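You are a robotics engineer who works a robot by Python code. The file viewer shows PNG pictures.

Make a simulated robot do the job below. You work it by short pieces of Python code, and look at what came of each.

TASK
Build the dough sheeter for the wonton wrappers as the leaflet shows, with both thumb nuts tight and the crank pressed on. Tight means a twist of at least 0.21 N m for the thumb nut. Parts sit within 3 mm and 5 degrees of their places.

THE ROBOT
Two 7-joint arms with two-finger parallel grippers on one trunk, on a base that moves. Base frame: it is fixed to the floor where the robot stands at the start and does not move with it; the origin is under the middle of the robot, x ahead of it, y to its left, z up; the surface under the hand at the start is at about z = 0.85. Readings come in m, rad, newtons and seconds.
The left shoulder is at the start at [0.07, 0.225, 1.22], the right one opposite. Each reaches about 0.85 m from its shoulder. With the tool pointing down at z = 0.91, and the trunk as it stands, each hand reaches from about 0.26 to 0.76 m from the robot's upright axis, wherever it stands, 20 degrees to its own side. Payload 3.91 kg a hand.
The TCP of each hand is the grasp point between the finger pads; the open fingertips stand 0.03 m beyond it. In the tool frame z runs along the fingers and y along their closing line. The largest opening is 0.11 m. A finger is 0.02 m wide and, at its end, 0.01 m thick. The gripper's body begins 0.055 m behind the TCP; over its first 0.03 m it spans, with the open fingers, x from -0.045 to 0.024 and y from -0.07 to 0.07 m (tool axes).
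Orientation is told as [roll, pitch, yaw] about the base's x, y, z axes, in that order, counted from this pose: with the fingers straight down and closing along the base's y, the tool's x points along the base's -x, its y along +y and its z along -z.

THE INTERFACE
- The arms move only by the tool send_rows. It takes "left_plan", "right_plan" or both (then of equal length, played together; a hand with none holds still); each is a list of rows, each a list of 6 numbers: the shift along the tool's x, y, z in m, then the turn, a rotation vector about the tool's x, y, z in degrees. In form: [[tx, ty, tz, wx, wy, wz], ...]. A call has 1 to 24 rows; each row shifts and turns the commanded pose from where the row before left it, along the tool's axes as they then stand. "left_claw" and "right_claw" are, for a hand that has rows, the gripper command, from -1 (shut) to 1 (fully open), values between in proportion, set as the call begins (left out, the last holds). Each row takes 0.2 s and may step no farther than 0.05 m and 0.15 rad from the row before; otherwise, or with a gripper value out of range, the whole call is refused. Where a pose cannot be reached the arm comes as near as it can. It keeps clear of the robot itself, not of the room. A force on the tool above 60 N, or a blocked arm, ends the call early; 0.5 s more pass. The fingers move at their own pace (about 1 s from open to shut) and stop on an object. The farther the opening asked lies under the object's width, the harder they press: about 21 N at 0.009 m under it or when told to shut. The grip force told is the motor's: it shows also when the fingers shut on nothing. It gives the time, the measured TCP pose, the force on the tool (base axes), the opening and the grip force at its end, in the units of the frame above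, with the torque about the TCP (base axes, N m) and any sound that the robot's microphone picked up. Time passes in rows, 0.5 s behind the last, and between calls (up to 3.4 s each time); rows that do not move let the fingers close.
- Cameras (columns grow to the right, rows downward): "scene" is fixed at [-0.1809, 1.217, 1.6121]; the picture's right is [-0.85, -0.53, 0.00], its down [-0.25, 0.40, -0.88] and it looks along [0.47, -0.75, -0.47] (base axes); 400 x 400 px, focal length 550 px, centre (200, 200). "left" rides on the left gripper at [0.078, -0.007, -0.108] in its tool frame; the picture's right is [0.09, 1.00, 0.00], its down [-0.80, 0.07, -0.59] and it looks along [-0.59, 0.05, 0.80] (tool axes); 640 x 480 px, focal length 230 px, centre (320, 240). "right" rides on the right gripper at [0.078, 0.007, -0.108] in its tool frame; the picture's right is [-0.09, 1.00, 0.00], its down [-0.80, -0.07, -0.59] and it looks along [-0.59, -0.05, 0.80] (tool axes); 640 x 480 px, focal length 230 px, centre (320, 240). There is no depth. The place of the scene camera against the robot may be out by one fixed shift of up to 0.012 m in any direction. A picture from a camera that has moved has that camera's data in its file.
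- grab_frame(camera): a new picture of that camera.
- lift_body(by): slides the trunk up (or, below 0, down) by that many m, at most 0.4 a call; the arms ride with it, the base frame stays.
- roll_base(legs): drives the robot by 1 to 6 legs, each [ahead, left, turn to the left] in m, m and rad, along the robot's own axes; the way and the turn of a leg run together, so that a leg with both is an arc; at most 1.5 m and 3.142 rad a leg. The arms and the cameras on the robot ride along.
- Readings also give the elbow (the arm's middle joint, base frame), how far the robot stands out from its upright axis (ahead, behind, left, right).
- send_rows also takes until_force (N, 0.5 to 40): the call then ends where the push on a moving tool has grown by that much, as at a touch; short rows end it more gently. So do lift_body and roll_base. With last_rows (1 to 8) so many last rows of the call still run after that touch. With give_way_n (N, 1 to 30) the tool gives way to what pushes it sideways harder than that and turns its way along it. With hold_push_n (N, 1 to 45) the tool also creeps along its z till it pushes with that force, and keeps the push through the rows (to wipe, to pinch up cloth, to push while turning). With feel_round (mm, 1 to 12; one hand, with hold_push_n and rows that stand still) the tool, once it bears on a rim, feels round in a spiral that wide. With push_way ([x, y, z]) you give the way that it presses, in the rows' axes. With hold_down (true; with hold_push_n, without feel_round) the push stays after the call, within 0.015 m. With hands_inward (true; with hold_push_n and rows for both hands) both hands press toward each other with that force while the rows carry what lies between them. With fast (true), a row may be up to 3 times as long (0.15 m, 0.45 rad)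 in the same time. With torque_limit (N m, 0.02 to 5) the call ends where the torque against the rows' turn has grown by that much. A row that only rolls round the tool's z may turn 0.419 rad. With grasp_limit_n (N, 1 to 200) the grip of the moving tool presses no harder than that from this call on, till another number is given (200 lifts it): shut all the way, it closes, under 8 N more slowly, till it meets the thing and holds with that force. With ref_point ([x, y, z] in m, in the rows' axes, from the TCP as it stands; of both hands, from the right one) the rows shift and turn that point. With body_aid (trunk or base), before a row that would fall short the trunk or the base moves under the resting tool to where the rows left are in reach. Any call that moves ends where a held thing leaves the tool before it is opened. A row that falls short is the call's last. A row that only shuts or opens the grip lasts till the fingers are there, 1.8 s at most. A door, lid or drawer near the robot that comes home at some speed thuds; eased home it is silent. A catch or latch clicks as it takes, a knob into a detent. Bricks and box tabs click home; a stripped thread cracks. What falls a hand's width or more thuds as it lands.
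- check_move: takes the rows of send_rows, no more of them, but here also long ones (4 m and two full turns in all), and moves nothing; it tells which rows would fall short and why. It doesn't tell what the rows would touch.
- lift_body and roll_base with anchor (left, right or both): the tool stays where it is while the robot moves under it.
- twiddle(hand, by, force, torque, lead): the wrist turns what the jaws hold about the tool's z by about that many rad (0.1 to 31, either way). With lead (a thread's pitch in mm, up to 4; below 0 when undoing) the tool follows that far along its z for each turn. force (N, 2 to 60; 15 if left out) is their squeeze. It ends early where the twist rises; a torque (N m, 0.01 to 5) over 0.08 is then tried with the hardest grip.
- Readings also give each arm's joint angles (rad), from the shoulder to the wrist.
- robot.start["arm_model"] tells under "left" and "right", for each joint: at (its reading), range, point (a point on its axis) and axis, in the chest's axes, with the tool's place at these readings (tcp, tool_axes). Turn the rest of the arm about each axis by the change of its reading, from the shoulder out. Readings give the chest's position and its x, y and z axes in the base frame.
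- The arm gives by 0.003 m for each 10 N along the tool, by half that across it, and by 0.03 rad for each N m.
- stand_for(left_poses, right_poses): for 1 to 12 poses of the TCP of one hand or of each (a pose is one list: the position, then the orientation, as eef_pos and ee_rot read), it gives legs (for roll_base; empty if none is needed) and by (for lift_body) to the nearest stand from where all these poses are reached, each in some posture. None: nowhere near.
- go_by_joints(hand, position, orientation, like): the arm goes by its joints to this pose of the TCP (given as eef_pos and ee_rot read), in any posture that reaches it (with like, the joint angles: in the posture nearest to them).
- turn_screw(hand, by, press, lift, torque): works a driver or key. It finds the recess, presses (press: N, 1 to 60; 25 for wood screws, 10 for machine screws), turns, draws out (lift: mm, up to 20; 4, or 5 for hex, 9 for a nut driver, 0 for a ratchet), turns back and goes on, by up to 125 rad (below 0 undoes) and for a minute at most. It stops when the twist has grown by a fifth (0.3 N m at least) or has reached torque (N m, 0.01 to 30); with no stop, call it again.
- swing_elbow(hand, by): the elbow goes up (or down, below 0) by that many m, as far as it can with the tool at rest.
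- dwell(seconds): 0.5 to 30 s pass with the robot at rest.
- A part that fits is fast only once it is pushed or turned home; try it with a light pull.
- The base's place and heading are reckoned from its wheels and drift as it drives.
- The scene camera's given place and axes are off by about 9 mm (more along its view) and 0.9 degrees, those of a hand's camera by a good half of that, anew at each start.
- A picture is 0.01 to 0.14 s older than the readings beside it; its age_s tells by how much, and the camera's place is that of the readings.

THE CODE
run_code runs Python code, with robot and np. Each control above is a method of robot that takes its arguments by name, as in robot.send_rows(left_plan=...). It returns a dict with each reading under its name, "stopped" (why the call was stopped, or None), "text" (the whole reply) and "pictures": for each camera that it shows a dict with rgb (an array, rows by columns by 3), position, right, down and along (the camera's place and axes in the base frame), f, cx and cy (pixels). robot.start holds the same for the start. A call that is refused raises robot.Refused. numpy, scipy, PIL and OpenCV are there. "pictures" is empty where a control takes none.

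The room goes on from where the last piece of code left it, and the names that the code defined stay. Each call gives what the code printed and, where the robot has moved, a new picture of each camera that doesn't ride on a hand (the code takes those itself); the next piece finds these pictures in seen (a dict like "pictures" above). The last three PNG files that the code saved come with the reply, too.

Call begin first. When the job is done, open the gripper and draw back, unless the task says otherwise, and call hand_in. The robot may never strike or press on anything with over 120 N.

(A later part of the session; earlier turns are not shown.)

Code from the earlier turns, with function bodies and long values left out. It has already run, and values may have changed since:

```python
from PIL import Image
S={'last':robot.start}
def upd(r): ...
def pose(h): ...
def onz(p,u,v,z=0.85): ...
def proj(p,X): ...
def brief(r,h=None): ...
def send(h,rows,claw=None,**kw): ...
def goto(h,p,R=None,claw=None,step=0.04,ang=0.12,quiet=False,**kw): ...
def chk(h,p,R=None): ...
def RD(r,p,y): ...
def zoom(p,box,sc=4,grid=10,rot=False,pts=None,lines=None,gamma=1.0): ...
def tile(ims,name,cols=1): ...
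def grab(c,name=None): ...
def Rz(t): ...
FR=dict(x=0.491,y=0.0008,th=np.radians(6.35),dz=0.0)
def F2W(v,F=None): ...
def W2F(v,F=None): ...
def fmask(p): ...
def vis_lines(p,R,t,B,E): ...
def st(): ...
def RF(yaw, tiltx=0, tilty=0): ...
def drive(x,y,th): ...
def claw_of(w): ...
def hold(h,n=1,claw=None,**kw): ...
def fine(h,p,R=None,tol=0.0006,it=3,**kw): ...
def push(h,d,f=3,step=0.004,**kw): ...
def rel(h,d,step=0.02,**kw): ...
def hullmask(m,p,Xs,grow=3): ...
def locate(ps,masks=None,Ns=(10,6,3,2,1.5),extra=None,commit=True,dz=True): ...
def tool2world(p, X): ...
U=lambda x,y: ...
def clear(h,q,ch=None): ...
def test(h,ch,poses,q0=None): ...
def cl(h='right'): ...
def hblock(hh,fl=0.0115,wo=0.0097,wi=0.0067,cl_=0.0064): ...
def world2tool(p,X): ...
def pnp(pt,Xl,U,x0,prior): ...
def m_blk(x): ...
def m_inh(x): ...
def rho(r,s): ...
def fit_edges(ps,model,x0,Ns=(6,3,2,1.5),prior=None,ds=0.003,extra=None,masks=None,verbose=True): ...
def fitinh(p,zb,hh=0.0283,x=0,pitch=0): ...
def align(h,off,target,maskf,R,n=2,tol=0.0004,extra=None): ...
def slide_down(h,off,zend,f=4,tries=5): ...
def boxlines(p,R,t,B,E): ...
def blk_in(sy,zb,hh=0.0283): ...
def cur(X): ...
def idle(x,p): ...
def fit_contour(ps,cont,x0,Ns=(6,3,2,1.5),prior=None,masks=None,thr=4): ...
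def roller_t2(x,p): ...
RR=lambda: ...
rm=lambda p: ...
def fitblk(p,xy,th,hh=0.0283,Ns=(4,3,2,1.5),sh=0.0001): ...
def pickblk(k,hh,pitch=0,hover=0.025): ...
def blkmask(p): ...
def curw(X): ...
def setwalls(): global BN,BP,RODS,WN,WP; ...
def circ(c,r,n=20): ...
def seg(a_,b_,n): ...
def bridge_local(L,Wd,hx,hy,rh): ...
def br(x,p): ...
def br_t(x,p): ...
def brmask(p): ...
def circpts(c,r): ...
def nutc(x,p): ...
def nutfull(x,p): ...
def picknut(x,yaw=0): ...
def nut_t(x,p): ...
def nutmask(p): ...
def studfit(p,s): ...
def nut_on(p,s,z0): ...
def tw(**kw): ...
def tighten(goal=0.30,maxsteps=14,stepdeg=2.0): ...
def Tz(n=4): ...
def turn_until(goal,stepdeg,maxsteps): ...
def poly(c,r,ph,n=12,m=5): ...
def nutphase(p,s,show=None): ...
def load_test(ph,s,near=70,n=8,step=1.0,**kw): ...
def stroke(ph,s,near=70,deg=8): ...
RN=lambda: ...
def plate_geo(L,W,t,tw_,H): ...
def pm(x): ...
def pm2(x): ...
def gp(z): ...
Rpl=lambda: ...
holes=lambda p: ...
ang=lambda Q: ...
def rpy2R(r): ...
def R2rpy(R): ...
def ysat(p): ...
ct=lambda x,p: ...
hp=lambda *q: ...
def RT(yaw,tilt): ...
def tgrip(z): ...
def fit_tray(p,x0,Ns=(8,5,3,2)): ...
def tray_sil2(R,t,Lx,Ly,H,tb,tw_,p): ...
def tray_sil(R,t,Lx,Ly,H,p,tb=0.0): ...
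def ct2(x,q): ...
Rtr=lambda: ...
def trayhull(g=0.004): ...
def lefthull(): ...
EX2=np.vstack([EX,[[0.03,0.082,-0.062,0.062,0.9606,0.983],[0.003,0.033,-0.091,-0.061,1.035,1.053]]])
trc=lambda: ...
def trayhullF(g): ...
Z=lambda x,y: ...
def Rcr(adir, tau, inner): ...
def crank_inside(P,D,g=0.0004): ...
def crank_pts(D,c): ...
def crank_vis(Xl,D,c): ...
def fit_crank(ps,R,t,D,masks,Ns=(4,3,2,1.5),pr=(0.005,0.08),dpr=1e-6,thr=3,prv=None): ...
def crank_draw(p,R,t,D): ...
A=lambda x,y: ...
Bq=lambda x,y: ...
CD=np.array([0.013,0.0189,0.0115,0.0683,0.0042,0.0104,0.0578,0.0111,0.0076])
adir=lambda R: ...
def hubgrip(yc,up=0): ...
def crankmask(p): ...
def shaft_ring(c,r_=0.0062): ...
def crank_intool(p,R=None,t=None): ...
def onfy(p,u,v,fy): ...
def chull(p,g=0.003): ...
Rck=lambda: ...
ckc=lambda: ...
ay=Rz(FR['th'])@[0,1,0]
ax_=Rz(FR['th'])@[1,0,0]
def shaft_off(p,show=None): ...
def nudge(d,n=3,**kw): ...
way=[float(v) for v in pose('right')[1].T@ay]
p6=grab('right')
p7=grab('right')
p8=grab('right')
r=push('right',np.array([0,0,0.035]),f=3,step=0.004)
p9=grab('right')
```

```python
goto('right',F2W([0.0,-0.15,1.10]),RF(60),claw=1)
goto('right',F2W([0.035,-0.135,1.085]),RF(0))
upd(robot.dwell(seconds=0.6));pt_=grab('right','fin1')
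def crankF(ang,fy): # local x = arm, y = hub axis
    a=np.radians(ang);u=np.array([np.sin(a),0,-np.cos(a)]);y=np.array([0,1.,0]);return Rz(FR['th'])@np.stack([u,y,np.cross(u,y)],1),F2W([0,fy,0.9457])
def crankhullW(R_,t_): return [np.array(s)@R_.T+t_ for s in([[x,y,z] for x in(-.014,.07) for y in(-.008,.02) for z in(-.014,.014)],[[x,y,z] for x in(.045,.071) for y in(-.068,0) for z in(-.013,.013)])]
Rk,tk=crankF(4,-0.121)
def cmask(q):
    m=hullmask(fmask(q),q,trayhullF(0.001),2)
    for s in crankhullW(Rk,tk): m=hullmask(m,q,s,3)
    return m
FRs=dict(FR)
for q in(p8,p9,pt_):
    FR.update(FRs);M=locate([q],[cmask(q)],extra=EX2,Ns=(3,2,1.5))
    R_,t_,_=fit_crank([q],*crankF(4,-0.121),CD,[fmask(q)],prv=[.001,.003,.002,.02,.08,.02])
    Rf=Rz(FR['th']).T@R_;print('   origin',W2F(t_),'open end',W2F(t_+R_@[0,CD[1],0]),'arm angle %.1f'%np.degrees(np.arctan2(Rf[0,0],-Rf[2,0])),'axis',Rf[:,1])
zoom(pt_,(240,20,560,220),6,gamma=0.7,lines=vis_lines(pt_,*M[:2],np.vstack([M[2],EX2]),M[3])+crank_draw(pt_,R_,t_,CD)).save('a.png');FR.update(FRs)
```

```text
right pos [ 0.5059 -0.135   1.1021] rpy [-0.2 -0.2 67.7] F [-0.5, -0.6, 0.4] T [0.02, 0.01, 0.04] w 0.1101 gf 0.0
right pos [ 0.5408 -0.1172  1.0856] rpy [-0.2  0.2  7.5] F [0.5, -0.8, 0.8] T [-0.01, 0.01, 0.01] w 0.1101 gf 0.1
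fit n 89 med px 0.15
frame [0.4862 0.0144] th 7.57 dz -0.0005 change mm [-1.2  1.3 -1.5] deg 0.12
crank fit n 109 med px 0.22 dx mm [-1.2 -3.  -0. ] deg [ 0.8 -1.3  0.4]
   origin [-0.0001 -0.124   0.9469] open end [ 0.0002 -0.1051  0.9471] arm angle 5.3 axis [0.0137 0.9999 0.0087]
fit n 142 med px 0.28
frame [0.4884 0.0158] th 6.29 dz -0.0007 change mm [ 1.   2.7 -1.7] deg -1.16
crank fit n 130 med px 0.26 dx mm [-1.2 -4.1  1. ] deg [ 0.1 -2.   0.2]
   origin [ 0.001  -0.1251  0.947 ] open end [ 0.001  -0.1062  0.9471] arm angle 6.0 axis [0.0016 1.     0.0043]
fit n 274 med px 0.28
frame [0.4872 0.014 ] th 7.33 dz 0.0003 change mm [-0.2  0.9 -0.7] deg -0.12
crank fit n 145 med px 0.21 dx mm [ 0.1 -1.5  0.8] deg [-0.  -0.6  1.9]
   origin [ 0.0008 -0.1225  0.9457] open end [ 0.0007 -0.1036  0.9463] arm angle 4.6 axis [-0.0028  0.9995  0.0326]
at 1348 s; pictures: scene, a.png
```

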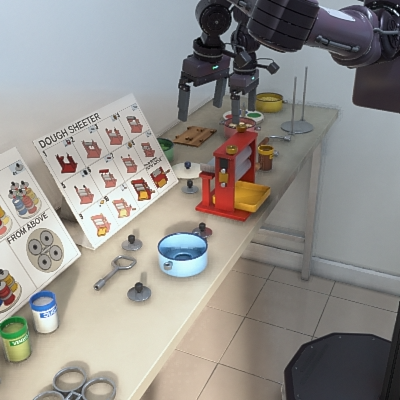

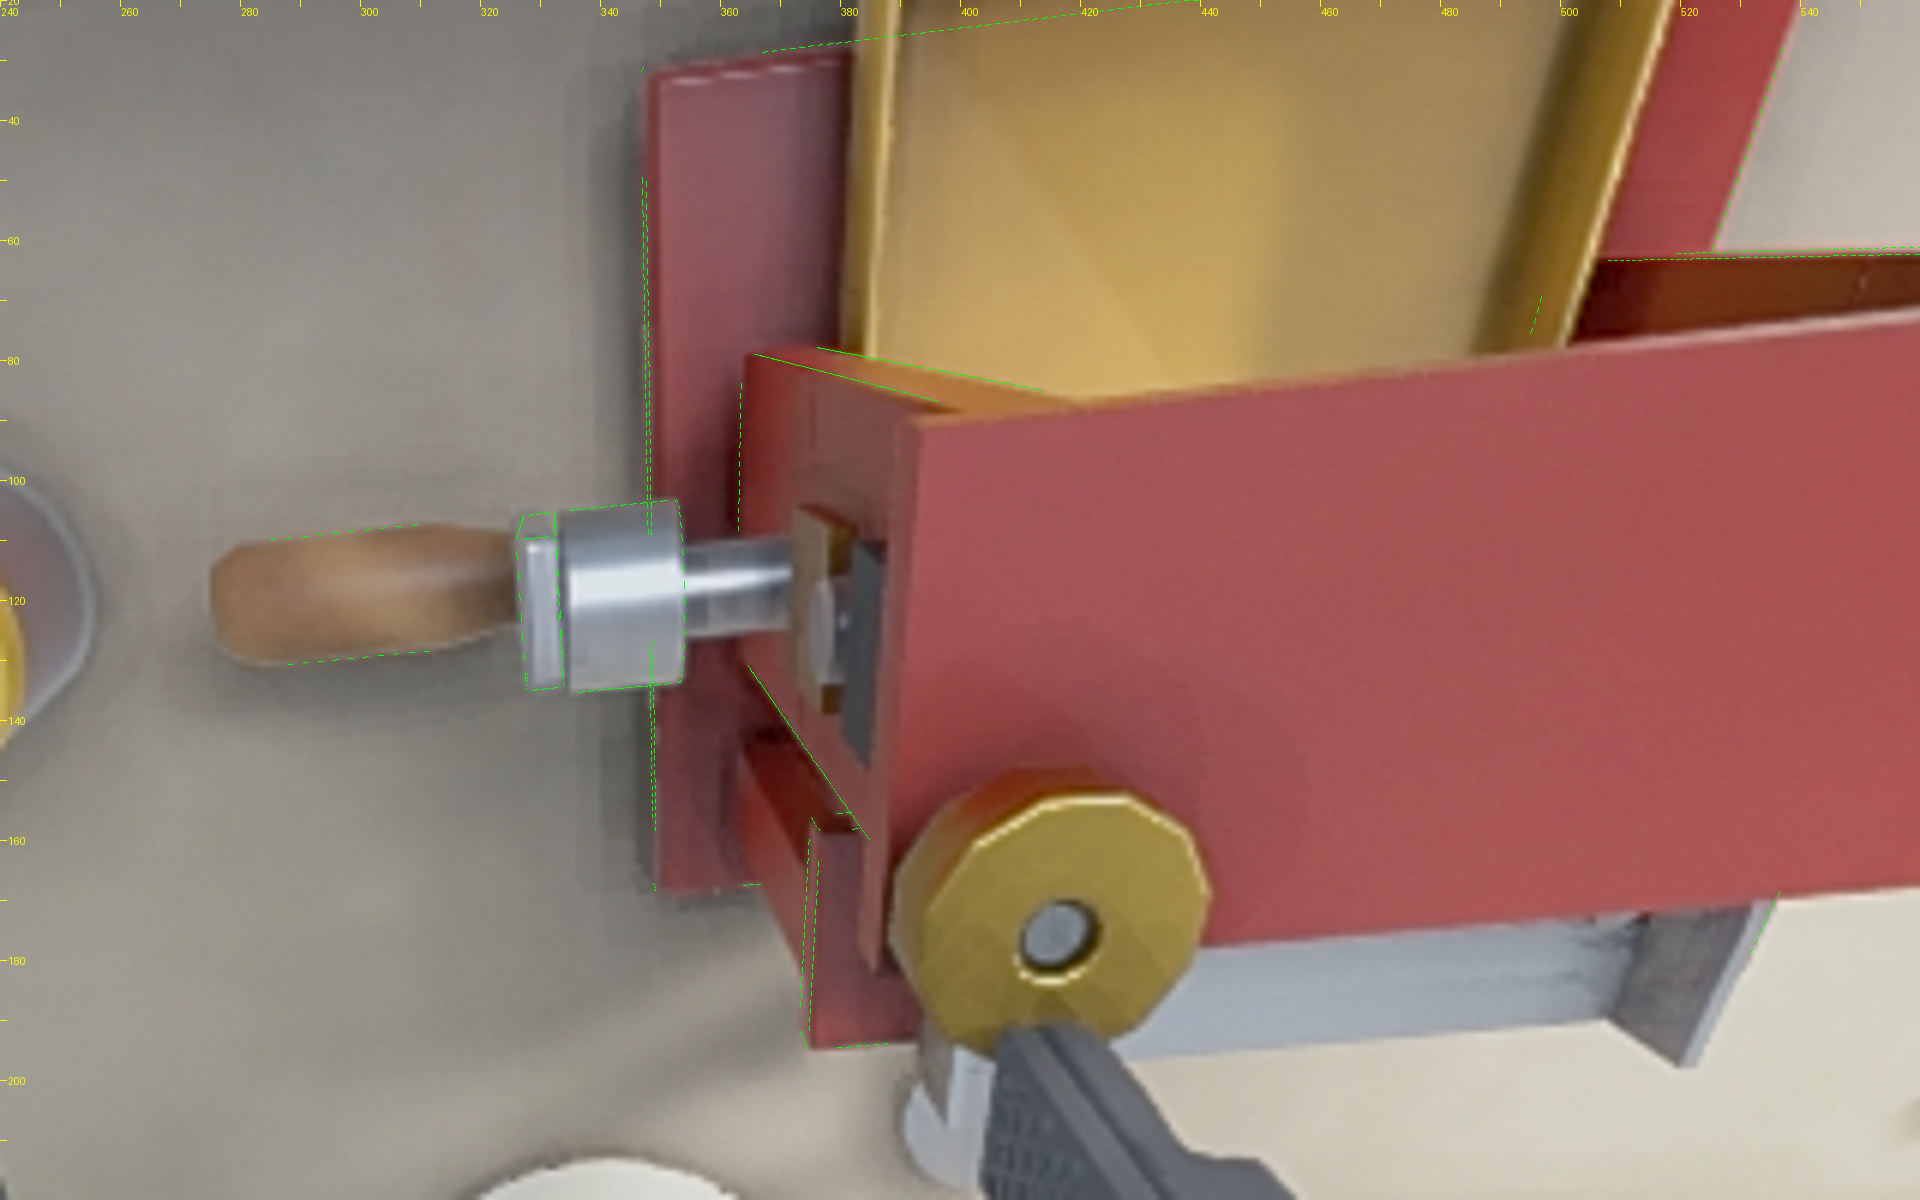

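```python
Rh2=Rcr(FR['th']+np.pi/2,20,False)
hp_=lambda fx,z:F2W([fx,-0.160,z])-Rh2[:,2]*0.023
goto('right',F2W([0.01,-0.175,1.07]),Rh2,claw=claw_of(0.05))
fine('right',hp_(0.002,0.93),Rh2,step=0.02)
r=push('right',hp_(0.001,0.888)-pose('right')[0],f=3,step=0.004)
upd(robot.dwell(seconds=0.6));p=grab('right');print(W2F(pose('right')[0]+pose('right')[1][:,2]*0.023))
zoom(p,(200,130,440,280),7,gamma=0.7,lines=[proj(p,F2W([[0.0005,-0.1285,0.86],[0.0005,-0.1285,0.96]]))]).save('a.png')
```

```text
right pos [ 0.5184 -0.1599  1.0688] rpy [  0.1 -20.2  97.5] F [-0.4, 0.8, -0.4] T [-0.01, -0.02, -0.01] w 0.0499 gf 0.1
right pos [ 0.511  -0.153   0.9521] rpy [  0.2 -20.2  97.3] F [-0.3, -0.5, -0.7] T [0.05, -0.01, -0.01] w 0.0499 gf 0.2
right pos [ 0.5102 -0.1538  0.9103] rpy [  0.3 -20.1  97.2] F [-0.2, 0.5, -0.1] T [0.0, -0.01, 0.02] w 0.0499 gf 0.1
[ 0.0009 -0.1604  0.888 ]
at 1359 s; pictures: scene, a.png
```

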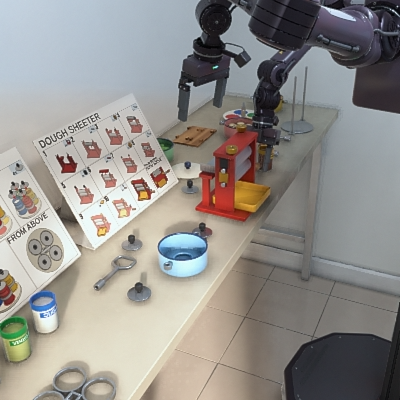

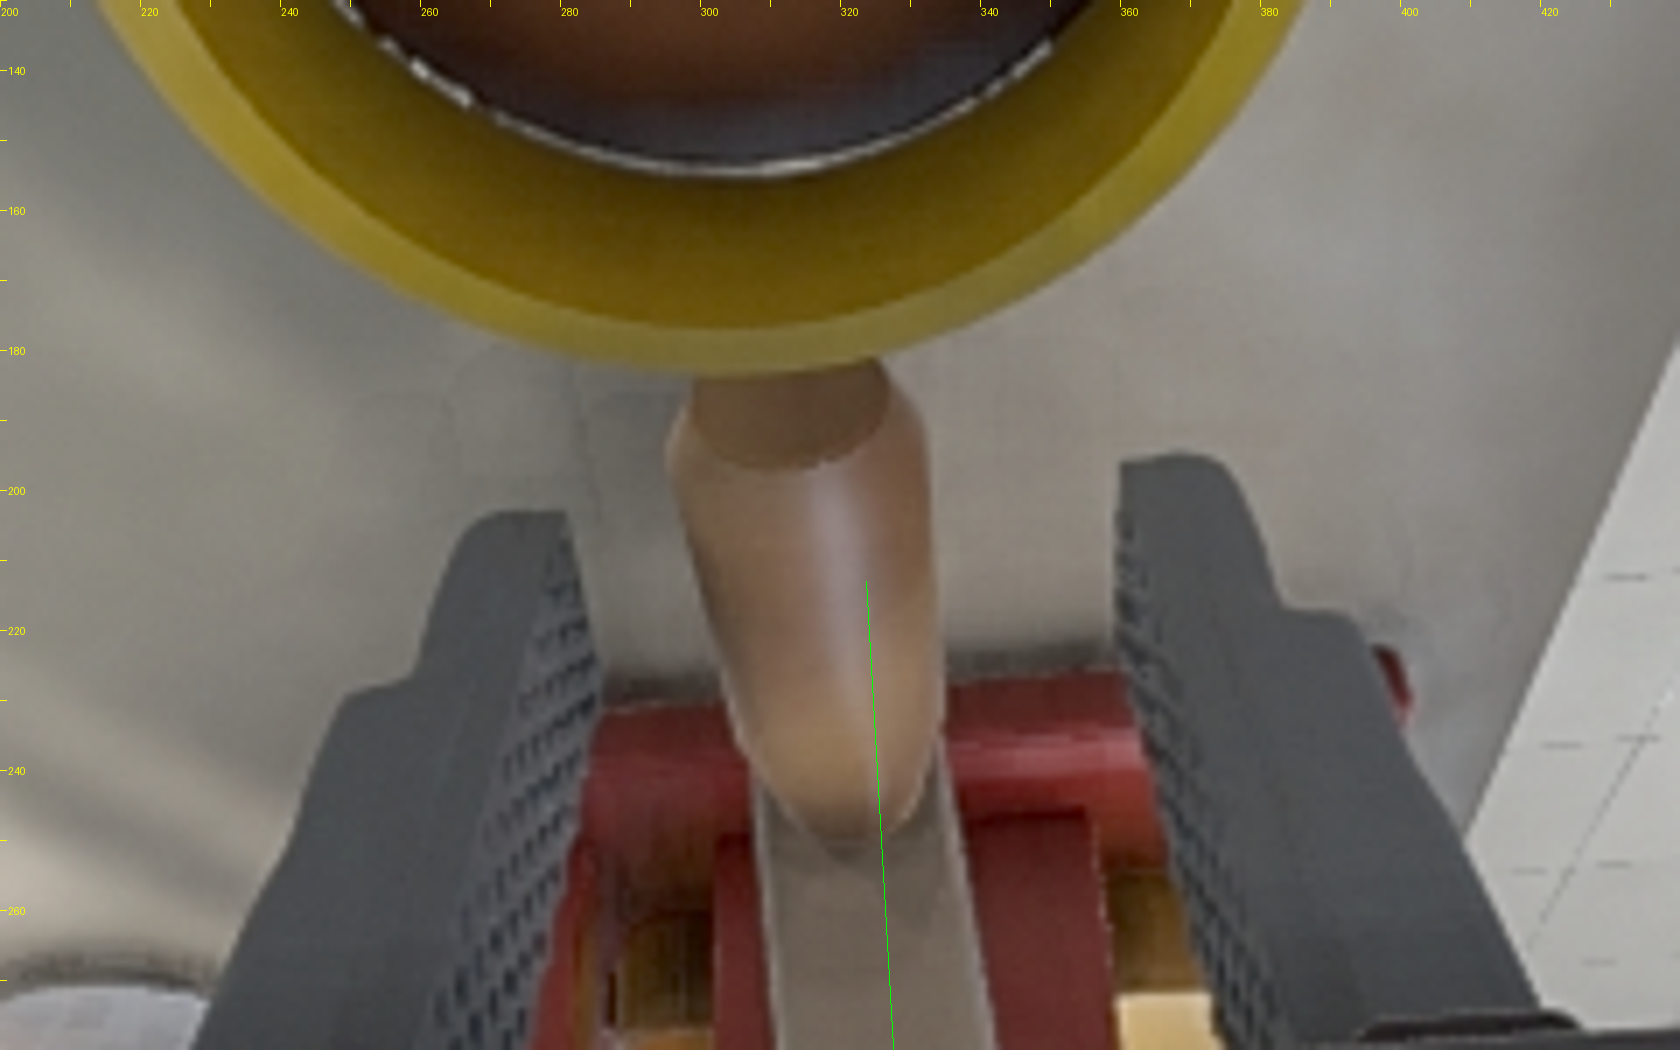

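```python
pc_=(W2F(onz(p,302,249.5,0.864+FR['dz']))+W2F(onz(p,355.7,246,0.864+FR['dz'])))/2;tc_=W2F(tool2world(p,[0,0,0.023]));print(pc_,tc_)
nudge(ax_*(pc_[0]-tc_[0]))
r=hold('right',5,claw_of(0.021));brief(r,'right')
r=hold('right',5,claw_of(0.045))
upd(robot.dwell(seconds=0.6));p=grab('right')
r=push('right',[0,0,0.05],f=3,step=0.005)
goto('right',F2W([0.0,-0.155,1.02]),Rh2,claw=1)
upd(robot.dwell(seconds=1));q=grab('right','fin2')
Rk,tk=crankF(1,-0.1225);FRs=dict(FR)
M=locate([q],[cmask(q)],extra=EX2,Ns=(3,2,1.5))
R_,t_,_=fit_crank([q],*crankF(1,-0.1235),CD,[fmask(q)],prv=[.001,.003,.002,.02,.08,.02])
Rf=Rz(FR['th']).T@R_;print('   origin',W2F(t_),'arm angle %.1f'%np.degrees(np.arctan2(Rf[0,0],-Rf[2,0])),'axis',Rf[:,1])
zoom(q,(220,40,420,275),6,gamma=0.7,lines=vis_lines(q,*M[:2],np.vstack([M[2],EX2]),M[3])+crank_draw(q,R_,t_,CD)).save('a.png');FR.update(FRs)
```

```text
[-0.0006 -0.0776  0.864 ] [ 0.0011 -0.1603  0.8885]
[-0.0008 -0.1585  0.8897] F [-0.2 -0.4  0. ] T [-0.01  0.    0.01]  []
right pos [ 0.5088 -0.1538  0.9108] rpy [  0.3 -20.1  97.3] F [1.5, 0.3, -0.6] T [0.0, -0.02, -0.03] w 0.0221 gf 1.3
right pos [ 0.5083 -0.1541  0.9631] rpy [ -0.3 -20.3  97.4] F [-0.4, -0.6, -0.4] T [0.0, 0.01, 0.0] w 0.045 gf 0.1
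right pos [ 0.5067 -0.1414  1.0201] rpy [  0.3 -19.9  97.2] F [-0.2, -0.5, -0.1] T [-0.02, -0.01, -0.03] w 0.1101 gf 0.0
fit n 153 med px 0.15
frame [0.4858 0.0142] th 7.61 dz -0.0001 change mm [-1.6  1.1 -1.1] deg 0.16
crank fit n 132 med px 0.30 dx mm [-1.7 -1.2  0.4] deg [-1.2  2.7  0.7]
   origin [ 0.0004 -0.1247  0.9474] arm angle -1.7 axis [-0.0207  0.9997  0.0128]
at 1369 s; pictures: scene, a.png
```

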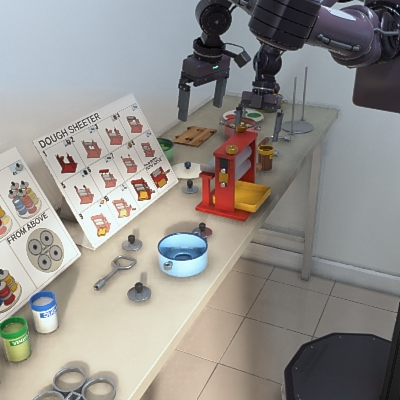

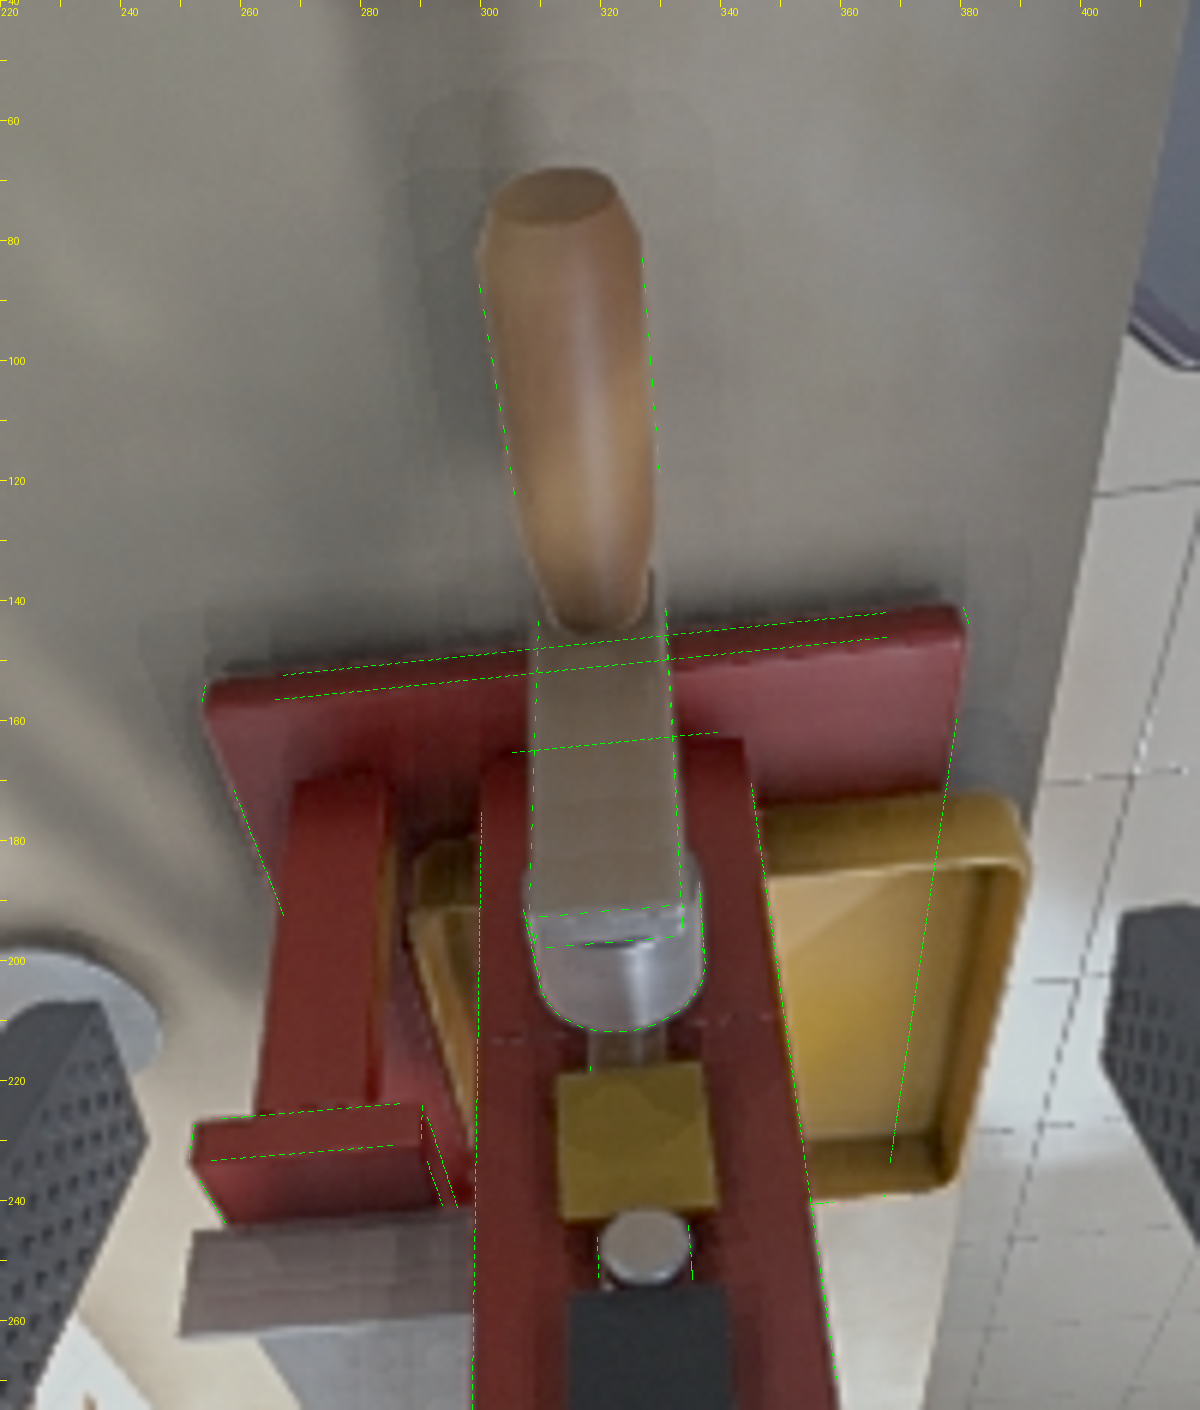

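```python
goto('right',F2W([0.0,-0.17,1.13]),RF(70))
goto('right',F2W([0.03,-0.05,1.17]),RF(0))
upd(robot.dwell(seconds=0.6));qa=grab('right','fin3')
goto('right',F2W([0.12,-0.0,1.12]),RF(0))
upd(robot.dwell(seconds=0.6));qb=grab('right','fin4')
goto('right',F2W([0.0,-0.05,1.17]),RF(0))
drive(-0.16,0.12,0);st()
zoom(qa,(180,0,520,260),4,gamma=0.75).save('a.png');zoom(qb,(160,0,480,200),4,gamma=0.75).save('b.png')
```

```text
right pos [ 0.5104 -0.1546  1.1292] rpy [-0.1 -0.1 77.4] F [-0.6, 0.8, 0.4] T [-0.01, 0.01, 0.01] w 0.1101 gf 0.1
right pos [ 0.5226 -0.032   1.1723] rpy [-0.1  0.1  7.6] F [0.5, -0.2, 0.5] T [-0.01, -0.02, 0.0] w 0.1101 gf 0.1
right pos [0.5884 0.0147 1.1317] rpy [-0.2  0.2  7.7] F [-1.1, -0.3, -0.6] T [-0.01, -0.02, 0.01] w 0.1101 gf 0.0
  >> right hand out of reach, approached as far as the arm can: row 3 (row 3: the arm would meet the robot's body; short by 0.025 m and 0.0 rad)
right pos [ 0.4917 -0.0374  1.1717] rpy [ 0.1 -0.2  7.2] F [-0.1, -0.2, 1.1] T [0.02, 0.02, 0.0] w 0.1101 gf 0.0
base [-0.162, 0.114, -0.005] None
left [0.2385 0.4466 1.2169] [ 0.1 -9.9 -7.4] q [2.827, 1.276, -2.543, 2.213, -1.47, 0.272, 2.257] el [-0.0406, 0.6262, 1.4585]
right [0.2767 0.1771 1.1699] [0.3 0.1 7.3] q [2.004, 0.024, -1.841, 1.581, -1.302, 0.424, 3.0] el [0.1847, -0.096, 1.4911]
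base [-0.162, 0.114, -0.005] chest [-0.1528, 0.1161, 1.368] out [0.483, 0.265, 0.586, 0.285]
at 1380 s; pictures: scene, a.png, b.png
```

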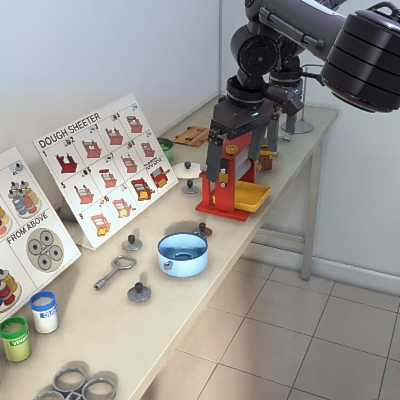

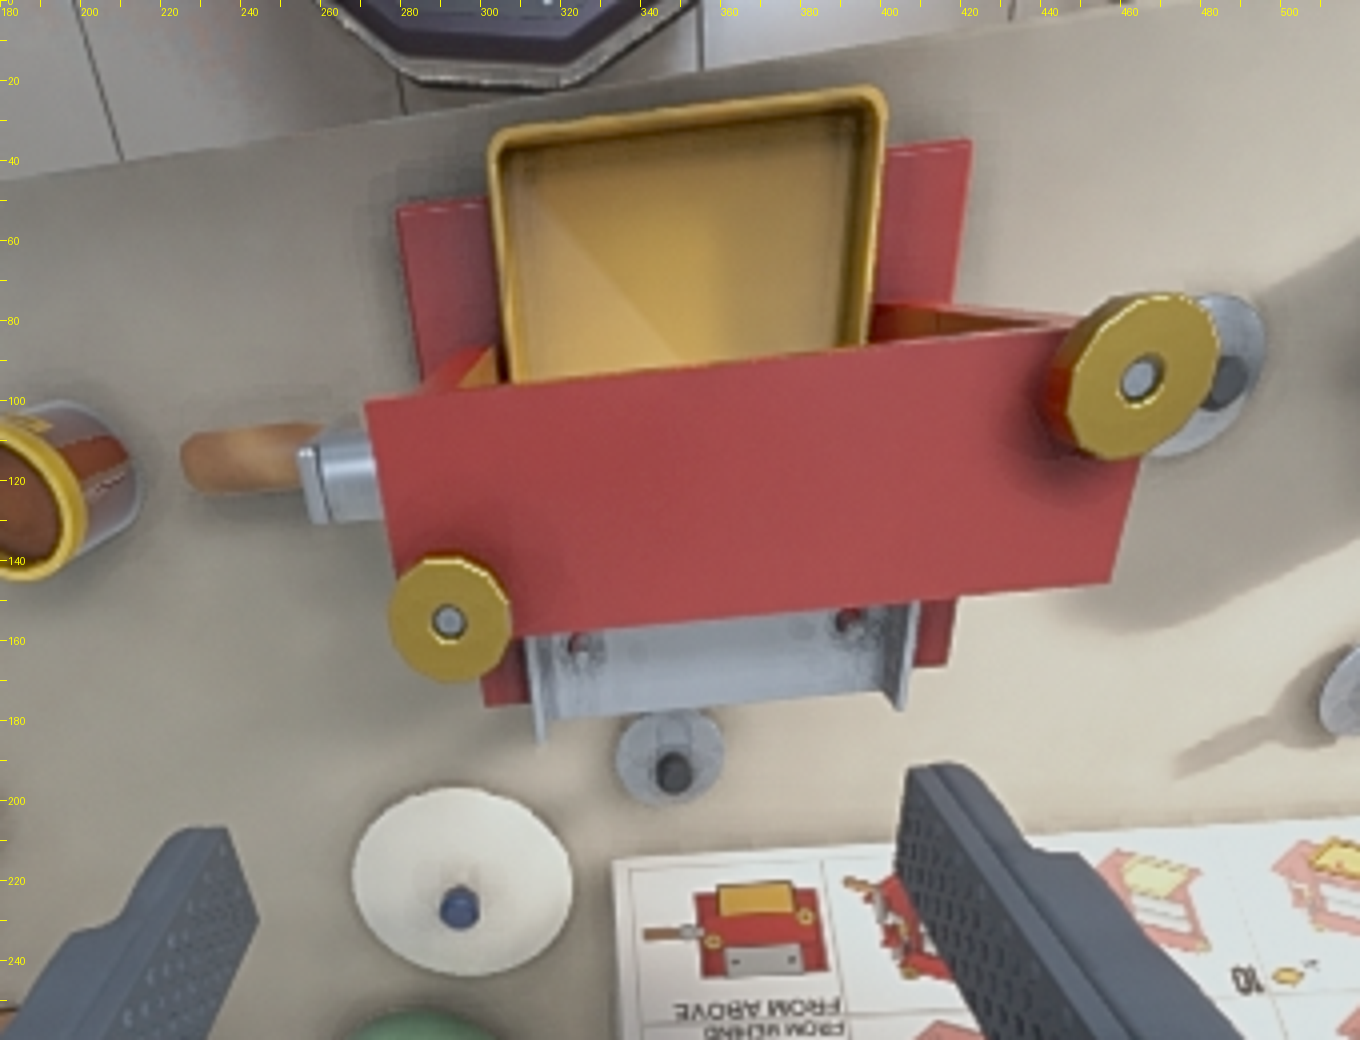

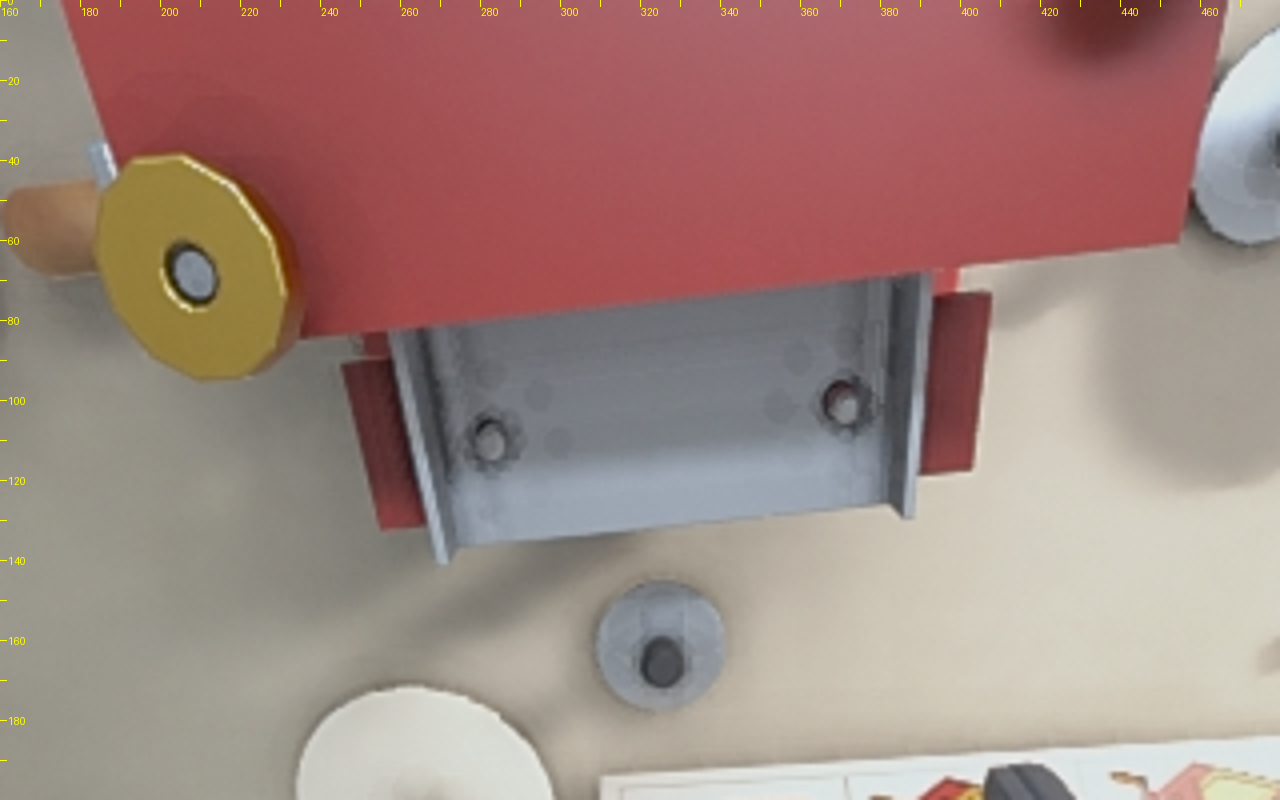

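```python
goto('right',[0.30,0.0,1.15],RD(0,-10,7))
Rv=RT(7.5,55);pv=F2W([-0.13,0.0,1.06])
chk('right',pv,Rv)
r=goto('right',pv,Rv,step=0.025)
upd(robot.dwell(seconds=0.6));qc=grab('right','fin5')
zoom(qc,(170,20,470,275),5,gamma=0.75).rotate(180).save('a.png');st()
```

```text
right pos [0.2989 0.0038 1.1517] rpy [ -0.3 -10.3   7. ] F [0.6, -0.7, 0.0] T [0.0, -0.02, 0.0] w 0.1101 gf 0.0
every row is in reach
right pos [ 0.3596 -0.0024  1.0595] rpy [  0.3 -54.7   7.2] F [0.2, 0.0, 0.3] T [0.02, 0.0, 0.02] w 0.1101 gf 0.1
left [0.2358 0.4489 1.2174] [  0.1 -10.   -7.3] q [2.831, 1.286, -2.543, 2.211, -1.477, 0.271, 2.25] el [-0.0427, 0.6252, 1.4527]
right [ 0.3591 -0.0026  1.0598] [  0.3 -54.7   7.2] q [1.682, 0.778, -2.257, 2.119, -0.251, -1.004, 2.201] el [0.1352, -0.3113, 1.3801]
base [-0.1623, 0.1143, -0.005] chest [-0.1547, 0.1184, 1.3677] out [0.556, 0.265, 0.587, 0.501]
at 1385 s; pictures: scene, a.png
```

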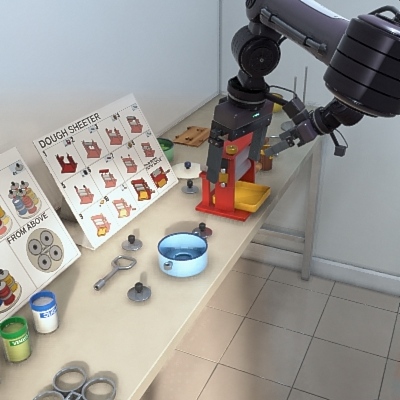

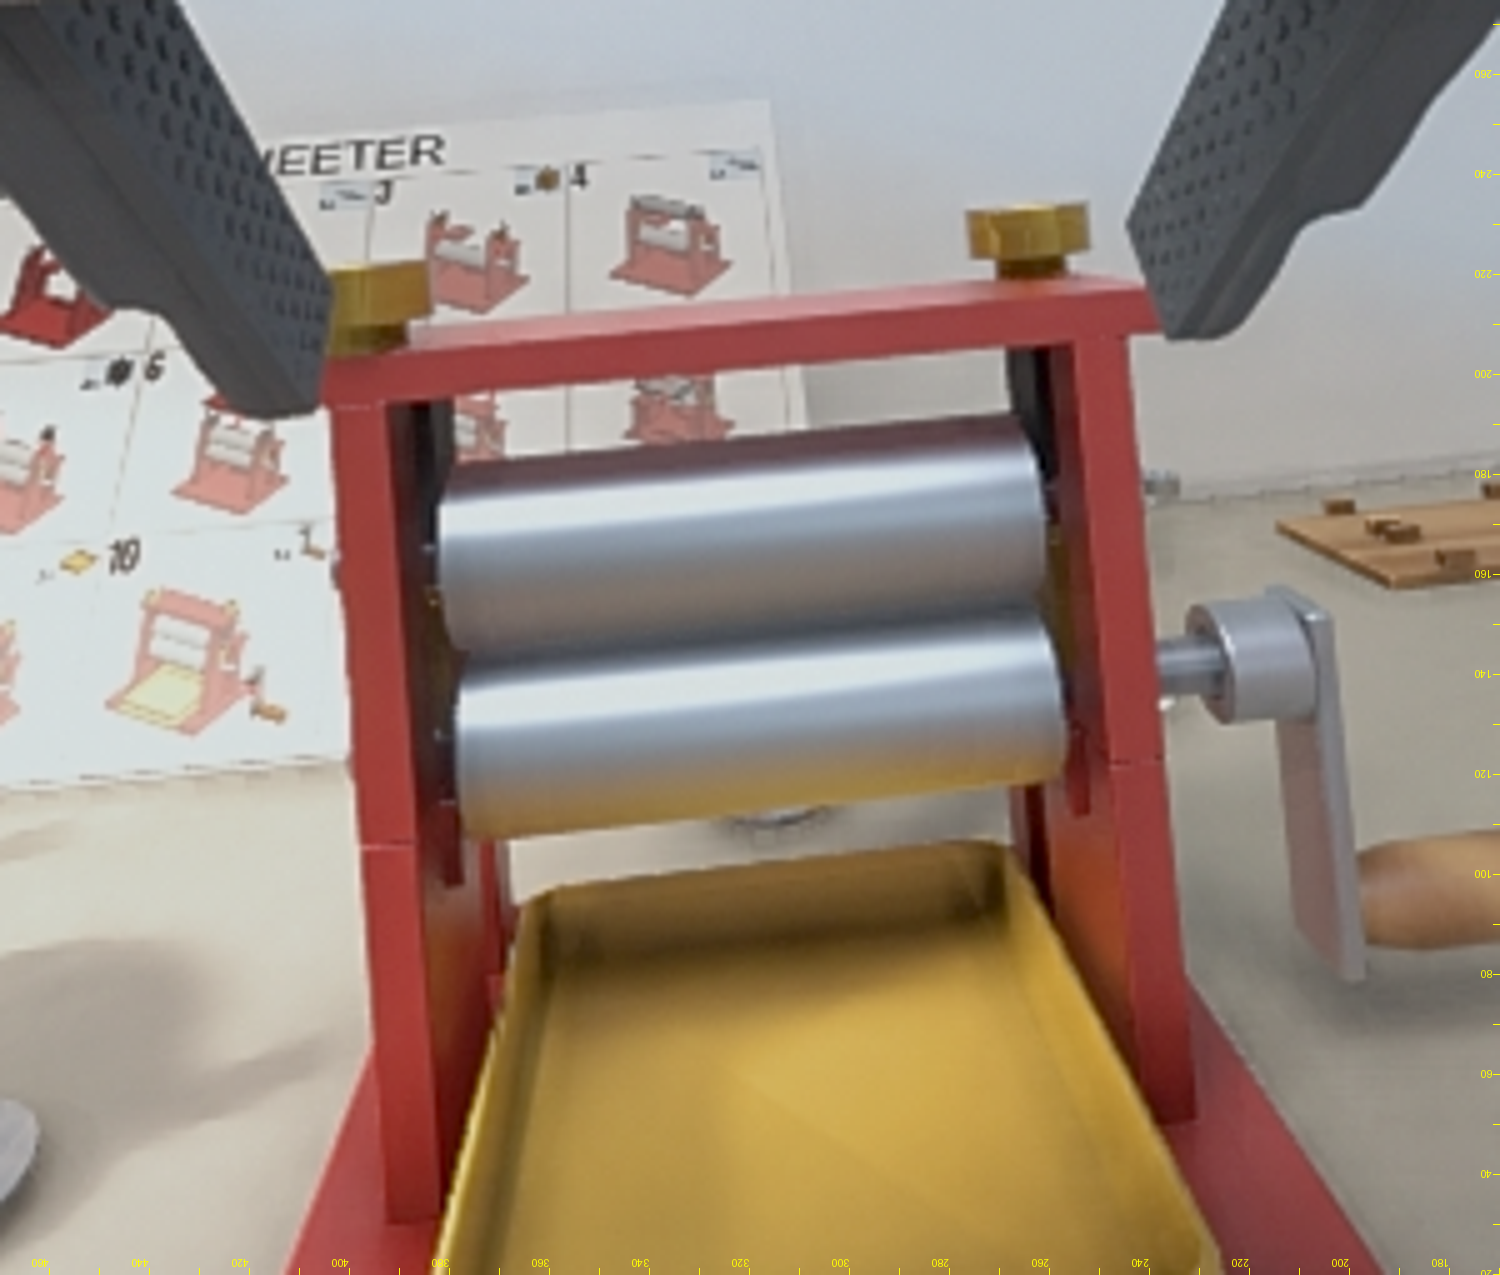

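```python
goto('right',[0.28,-0.10,1.17],RD(0,-20,5),step=0.03)
drive(-0.40,0.0,0)
upd(robot.dwell(seconds=3));s=grab('scene');st();print(S['last']['left_grip_width'],S['last']['right_grip_width'])
s0=robot.start['pictures']['scene']
Image.fromarray(np.hstack([np.asarray(zoom(q,(0,60,350,400),3,grid=0))[:, :980] for q in(s0,s)])).save('a.png')
```

```text
right pos [ 0.2786 -0.1008  1.1708] rpy [  0.2 -20.6   4.8] F [0.1, -0.5, 0.2] T [0.04, -0.01, -0.02] w 0.1101 gf 0.1
base [-0.3979, -0.0009, -0.003] None
left [-0.0016  0.335   1.2163] [  0.1 -10.   -7.2] q [2.826, 1.286, -2.545, 2.211, -1.473, 0.265, 2.25] el [-0.279, 0.5106, 1.4536]
right [ 0.0432 -0.2151  1.171 ] [  0.  -20.3   5. ] q [2.011, 1.079, -1.859, 2.269, -1.351, -0.094, 2.66] el [-0.1778, -0.4813, 1.4333]
base [-0.3977, -0.001, -0.003] chest [-0.3917, 0.0028, 1.37] out [0.464, 0.265, 0.587, 0.548]
0.11 0.1101
at 1392 s; pictures: scene, a.png
```

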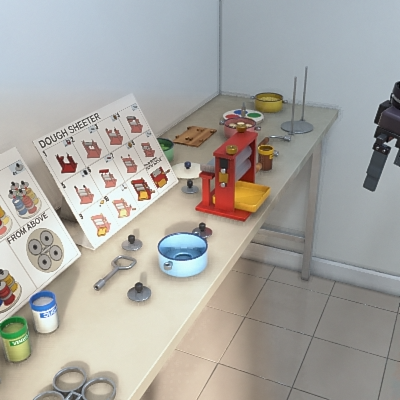

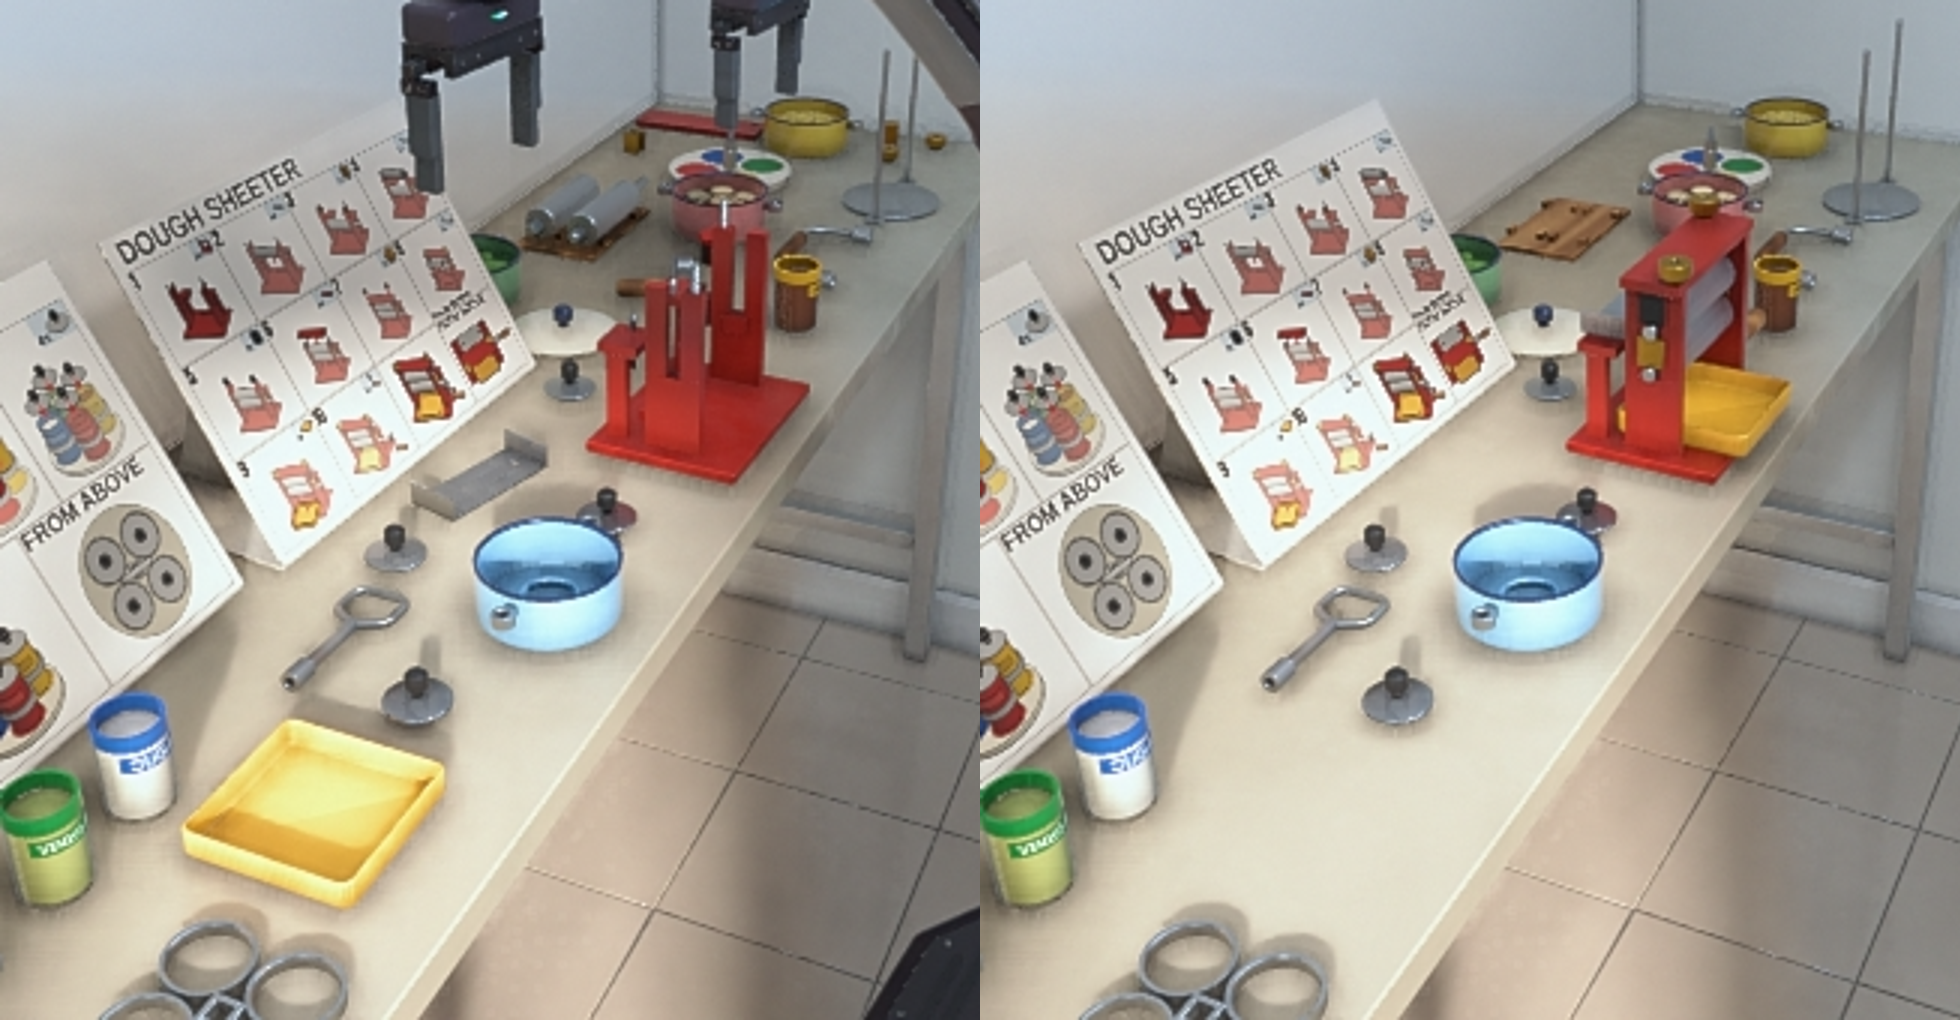

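Request:
hand_in()

```text
Handed in.
```

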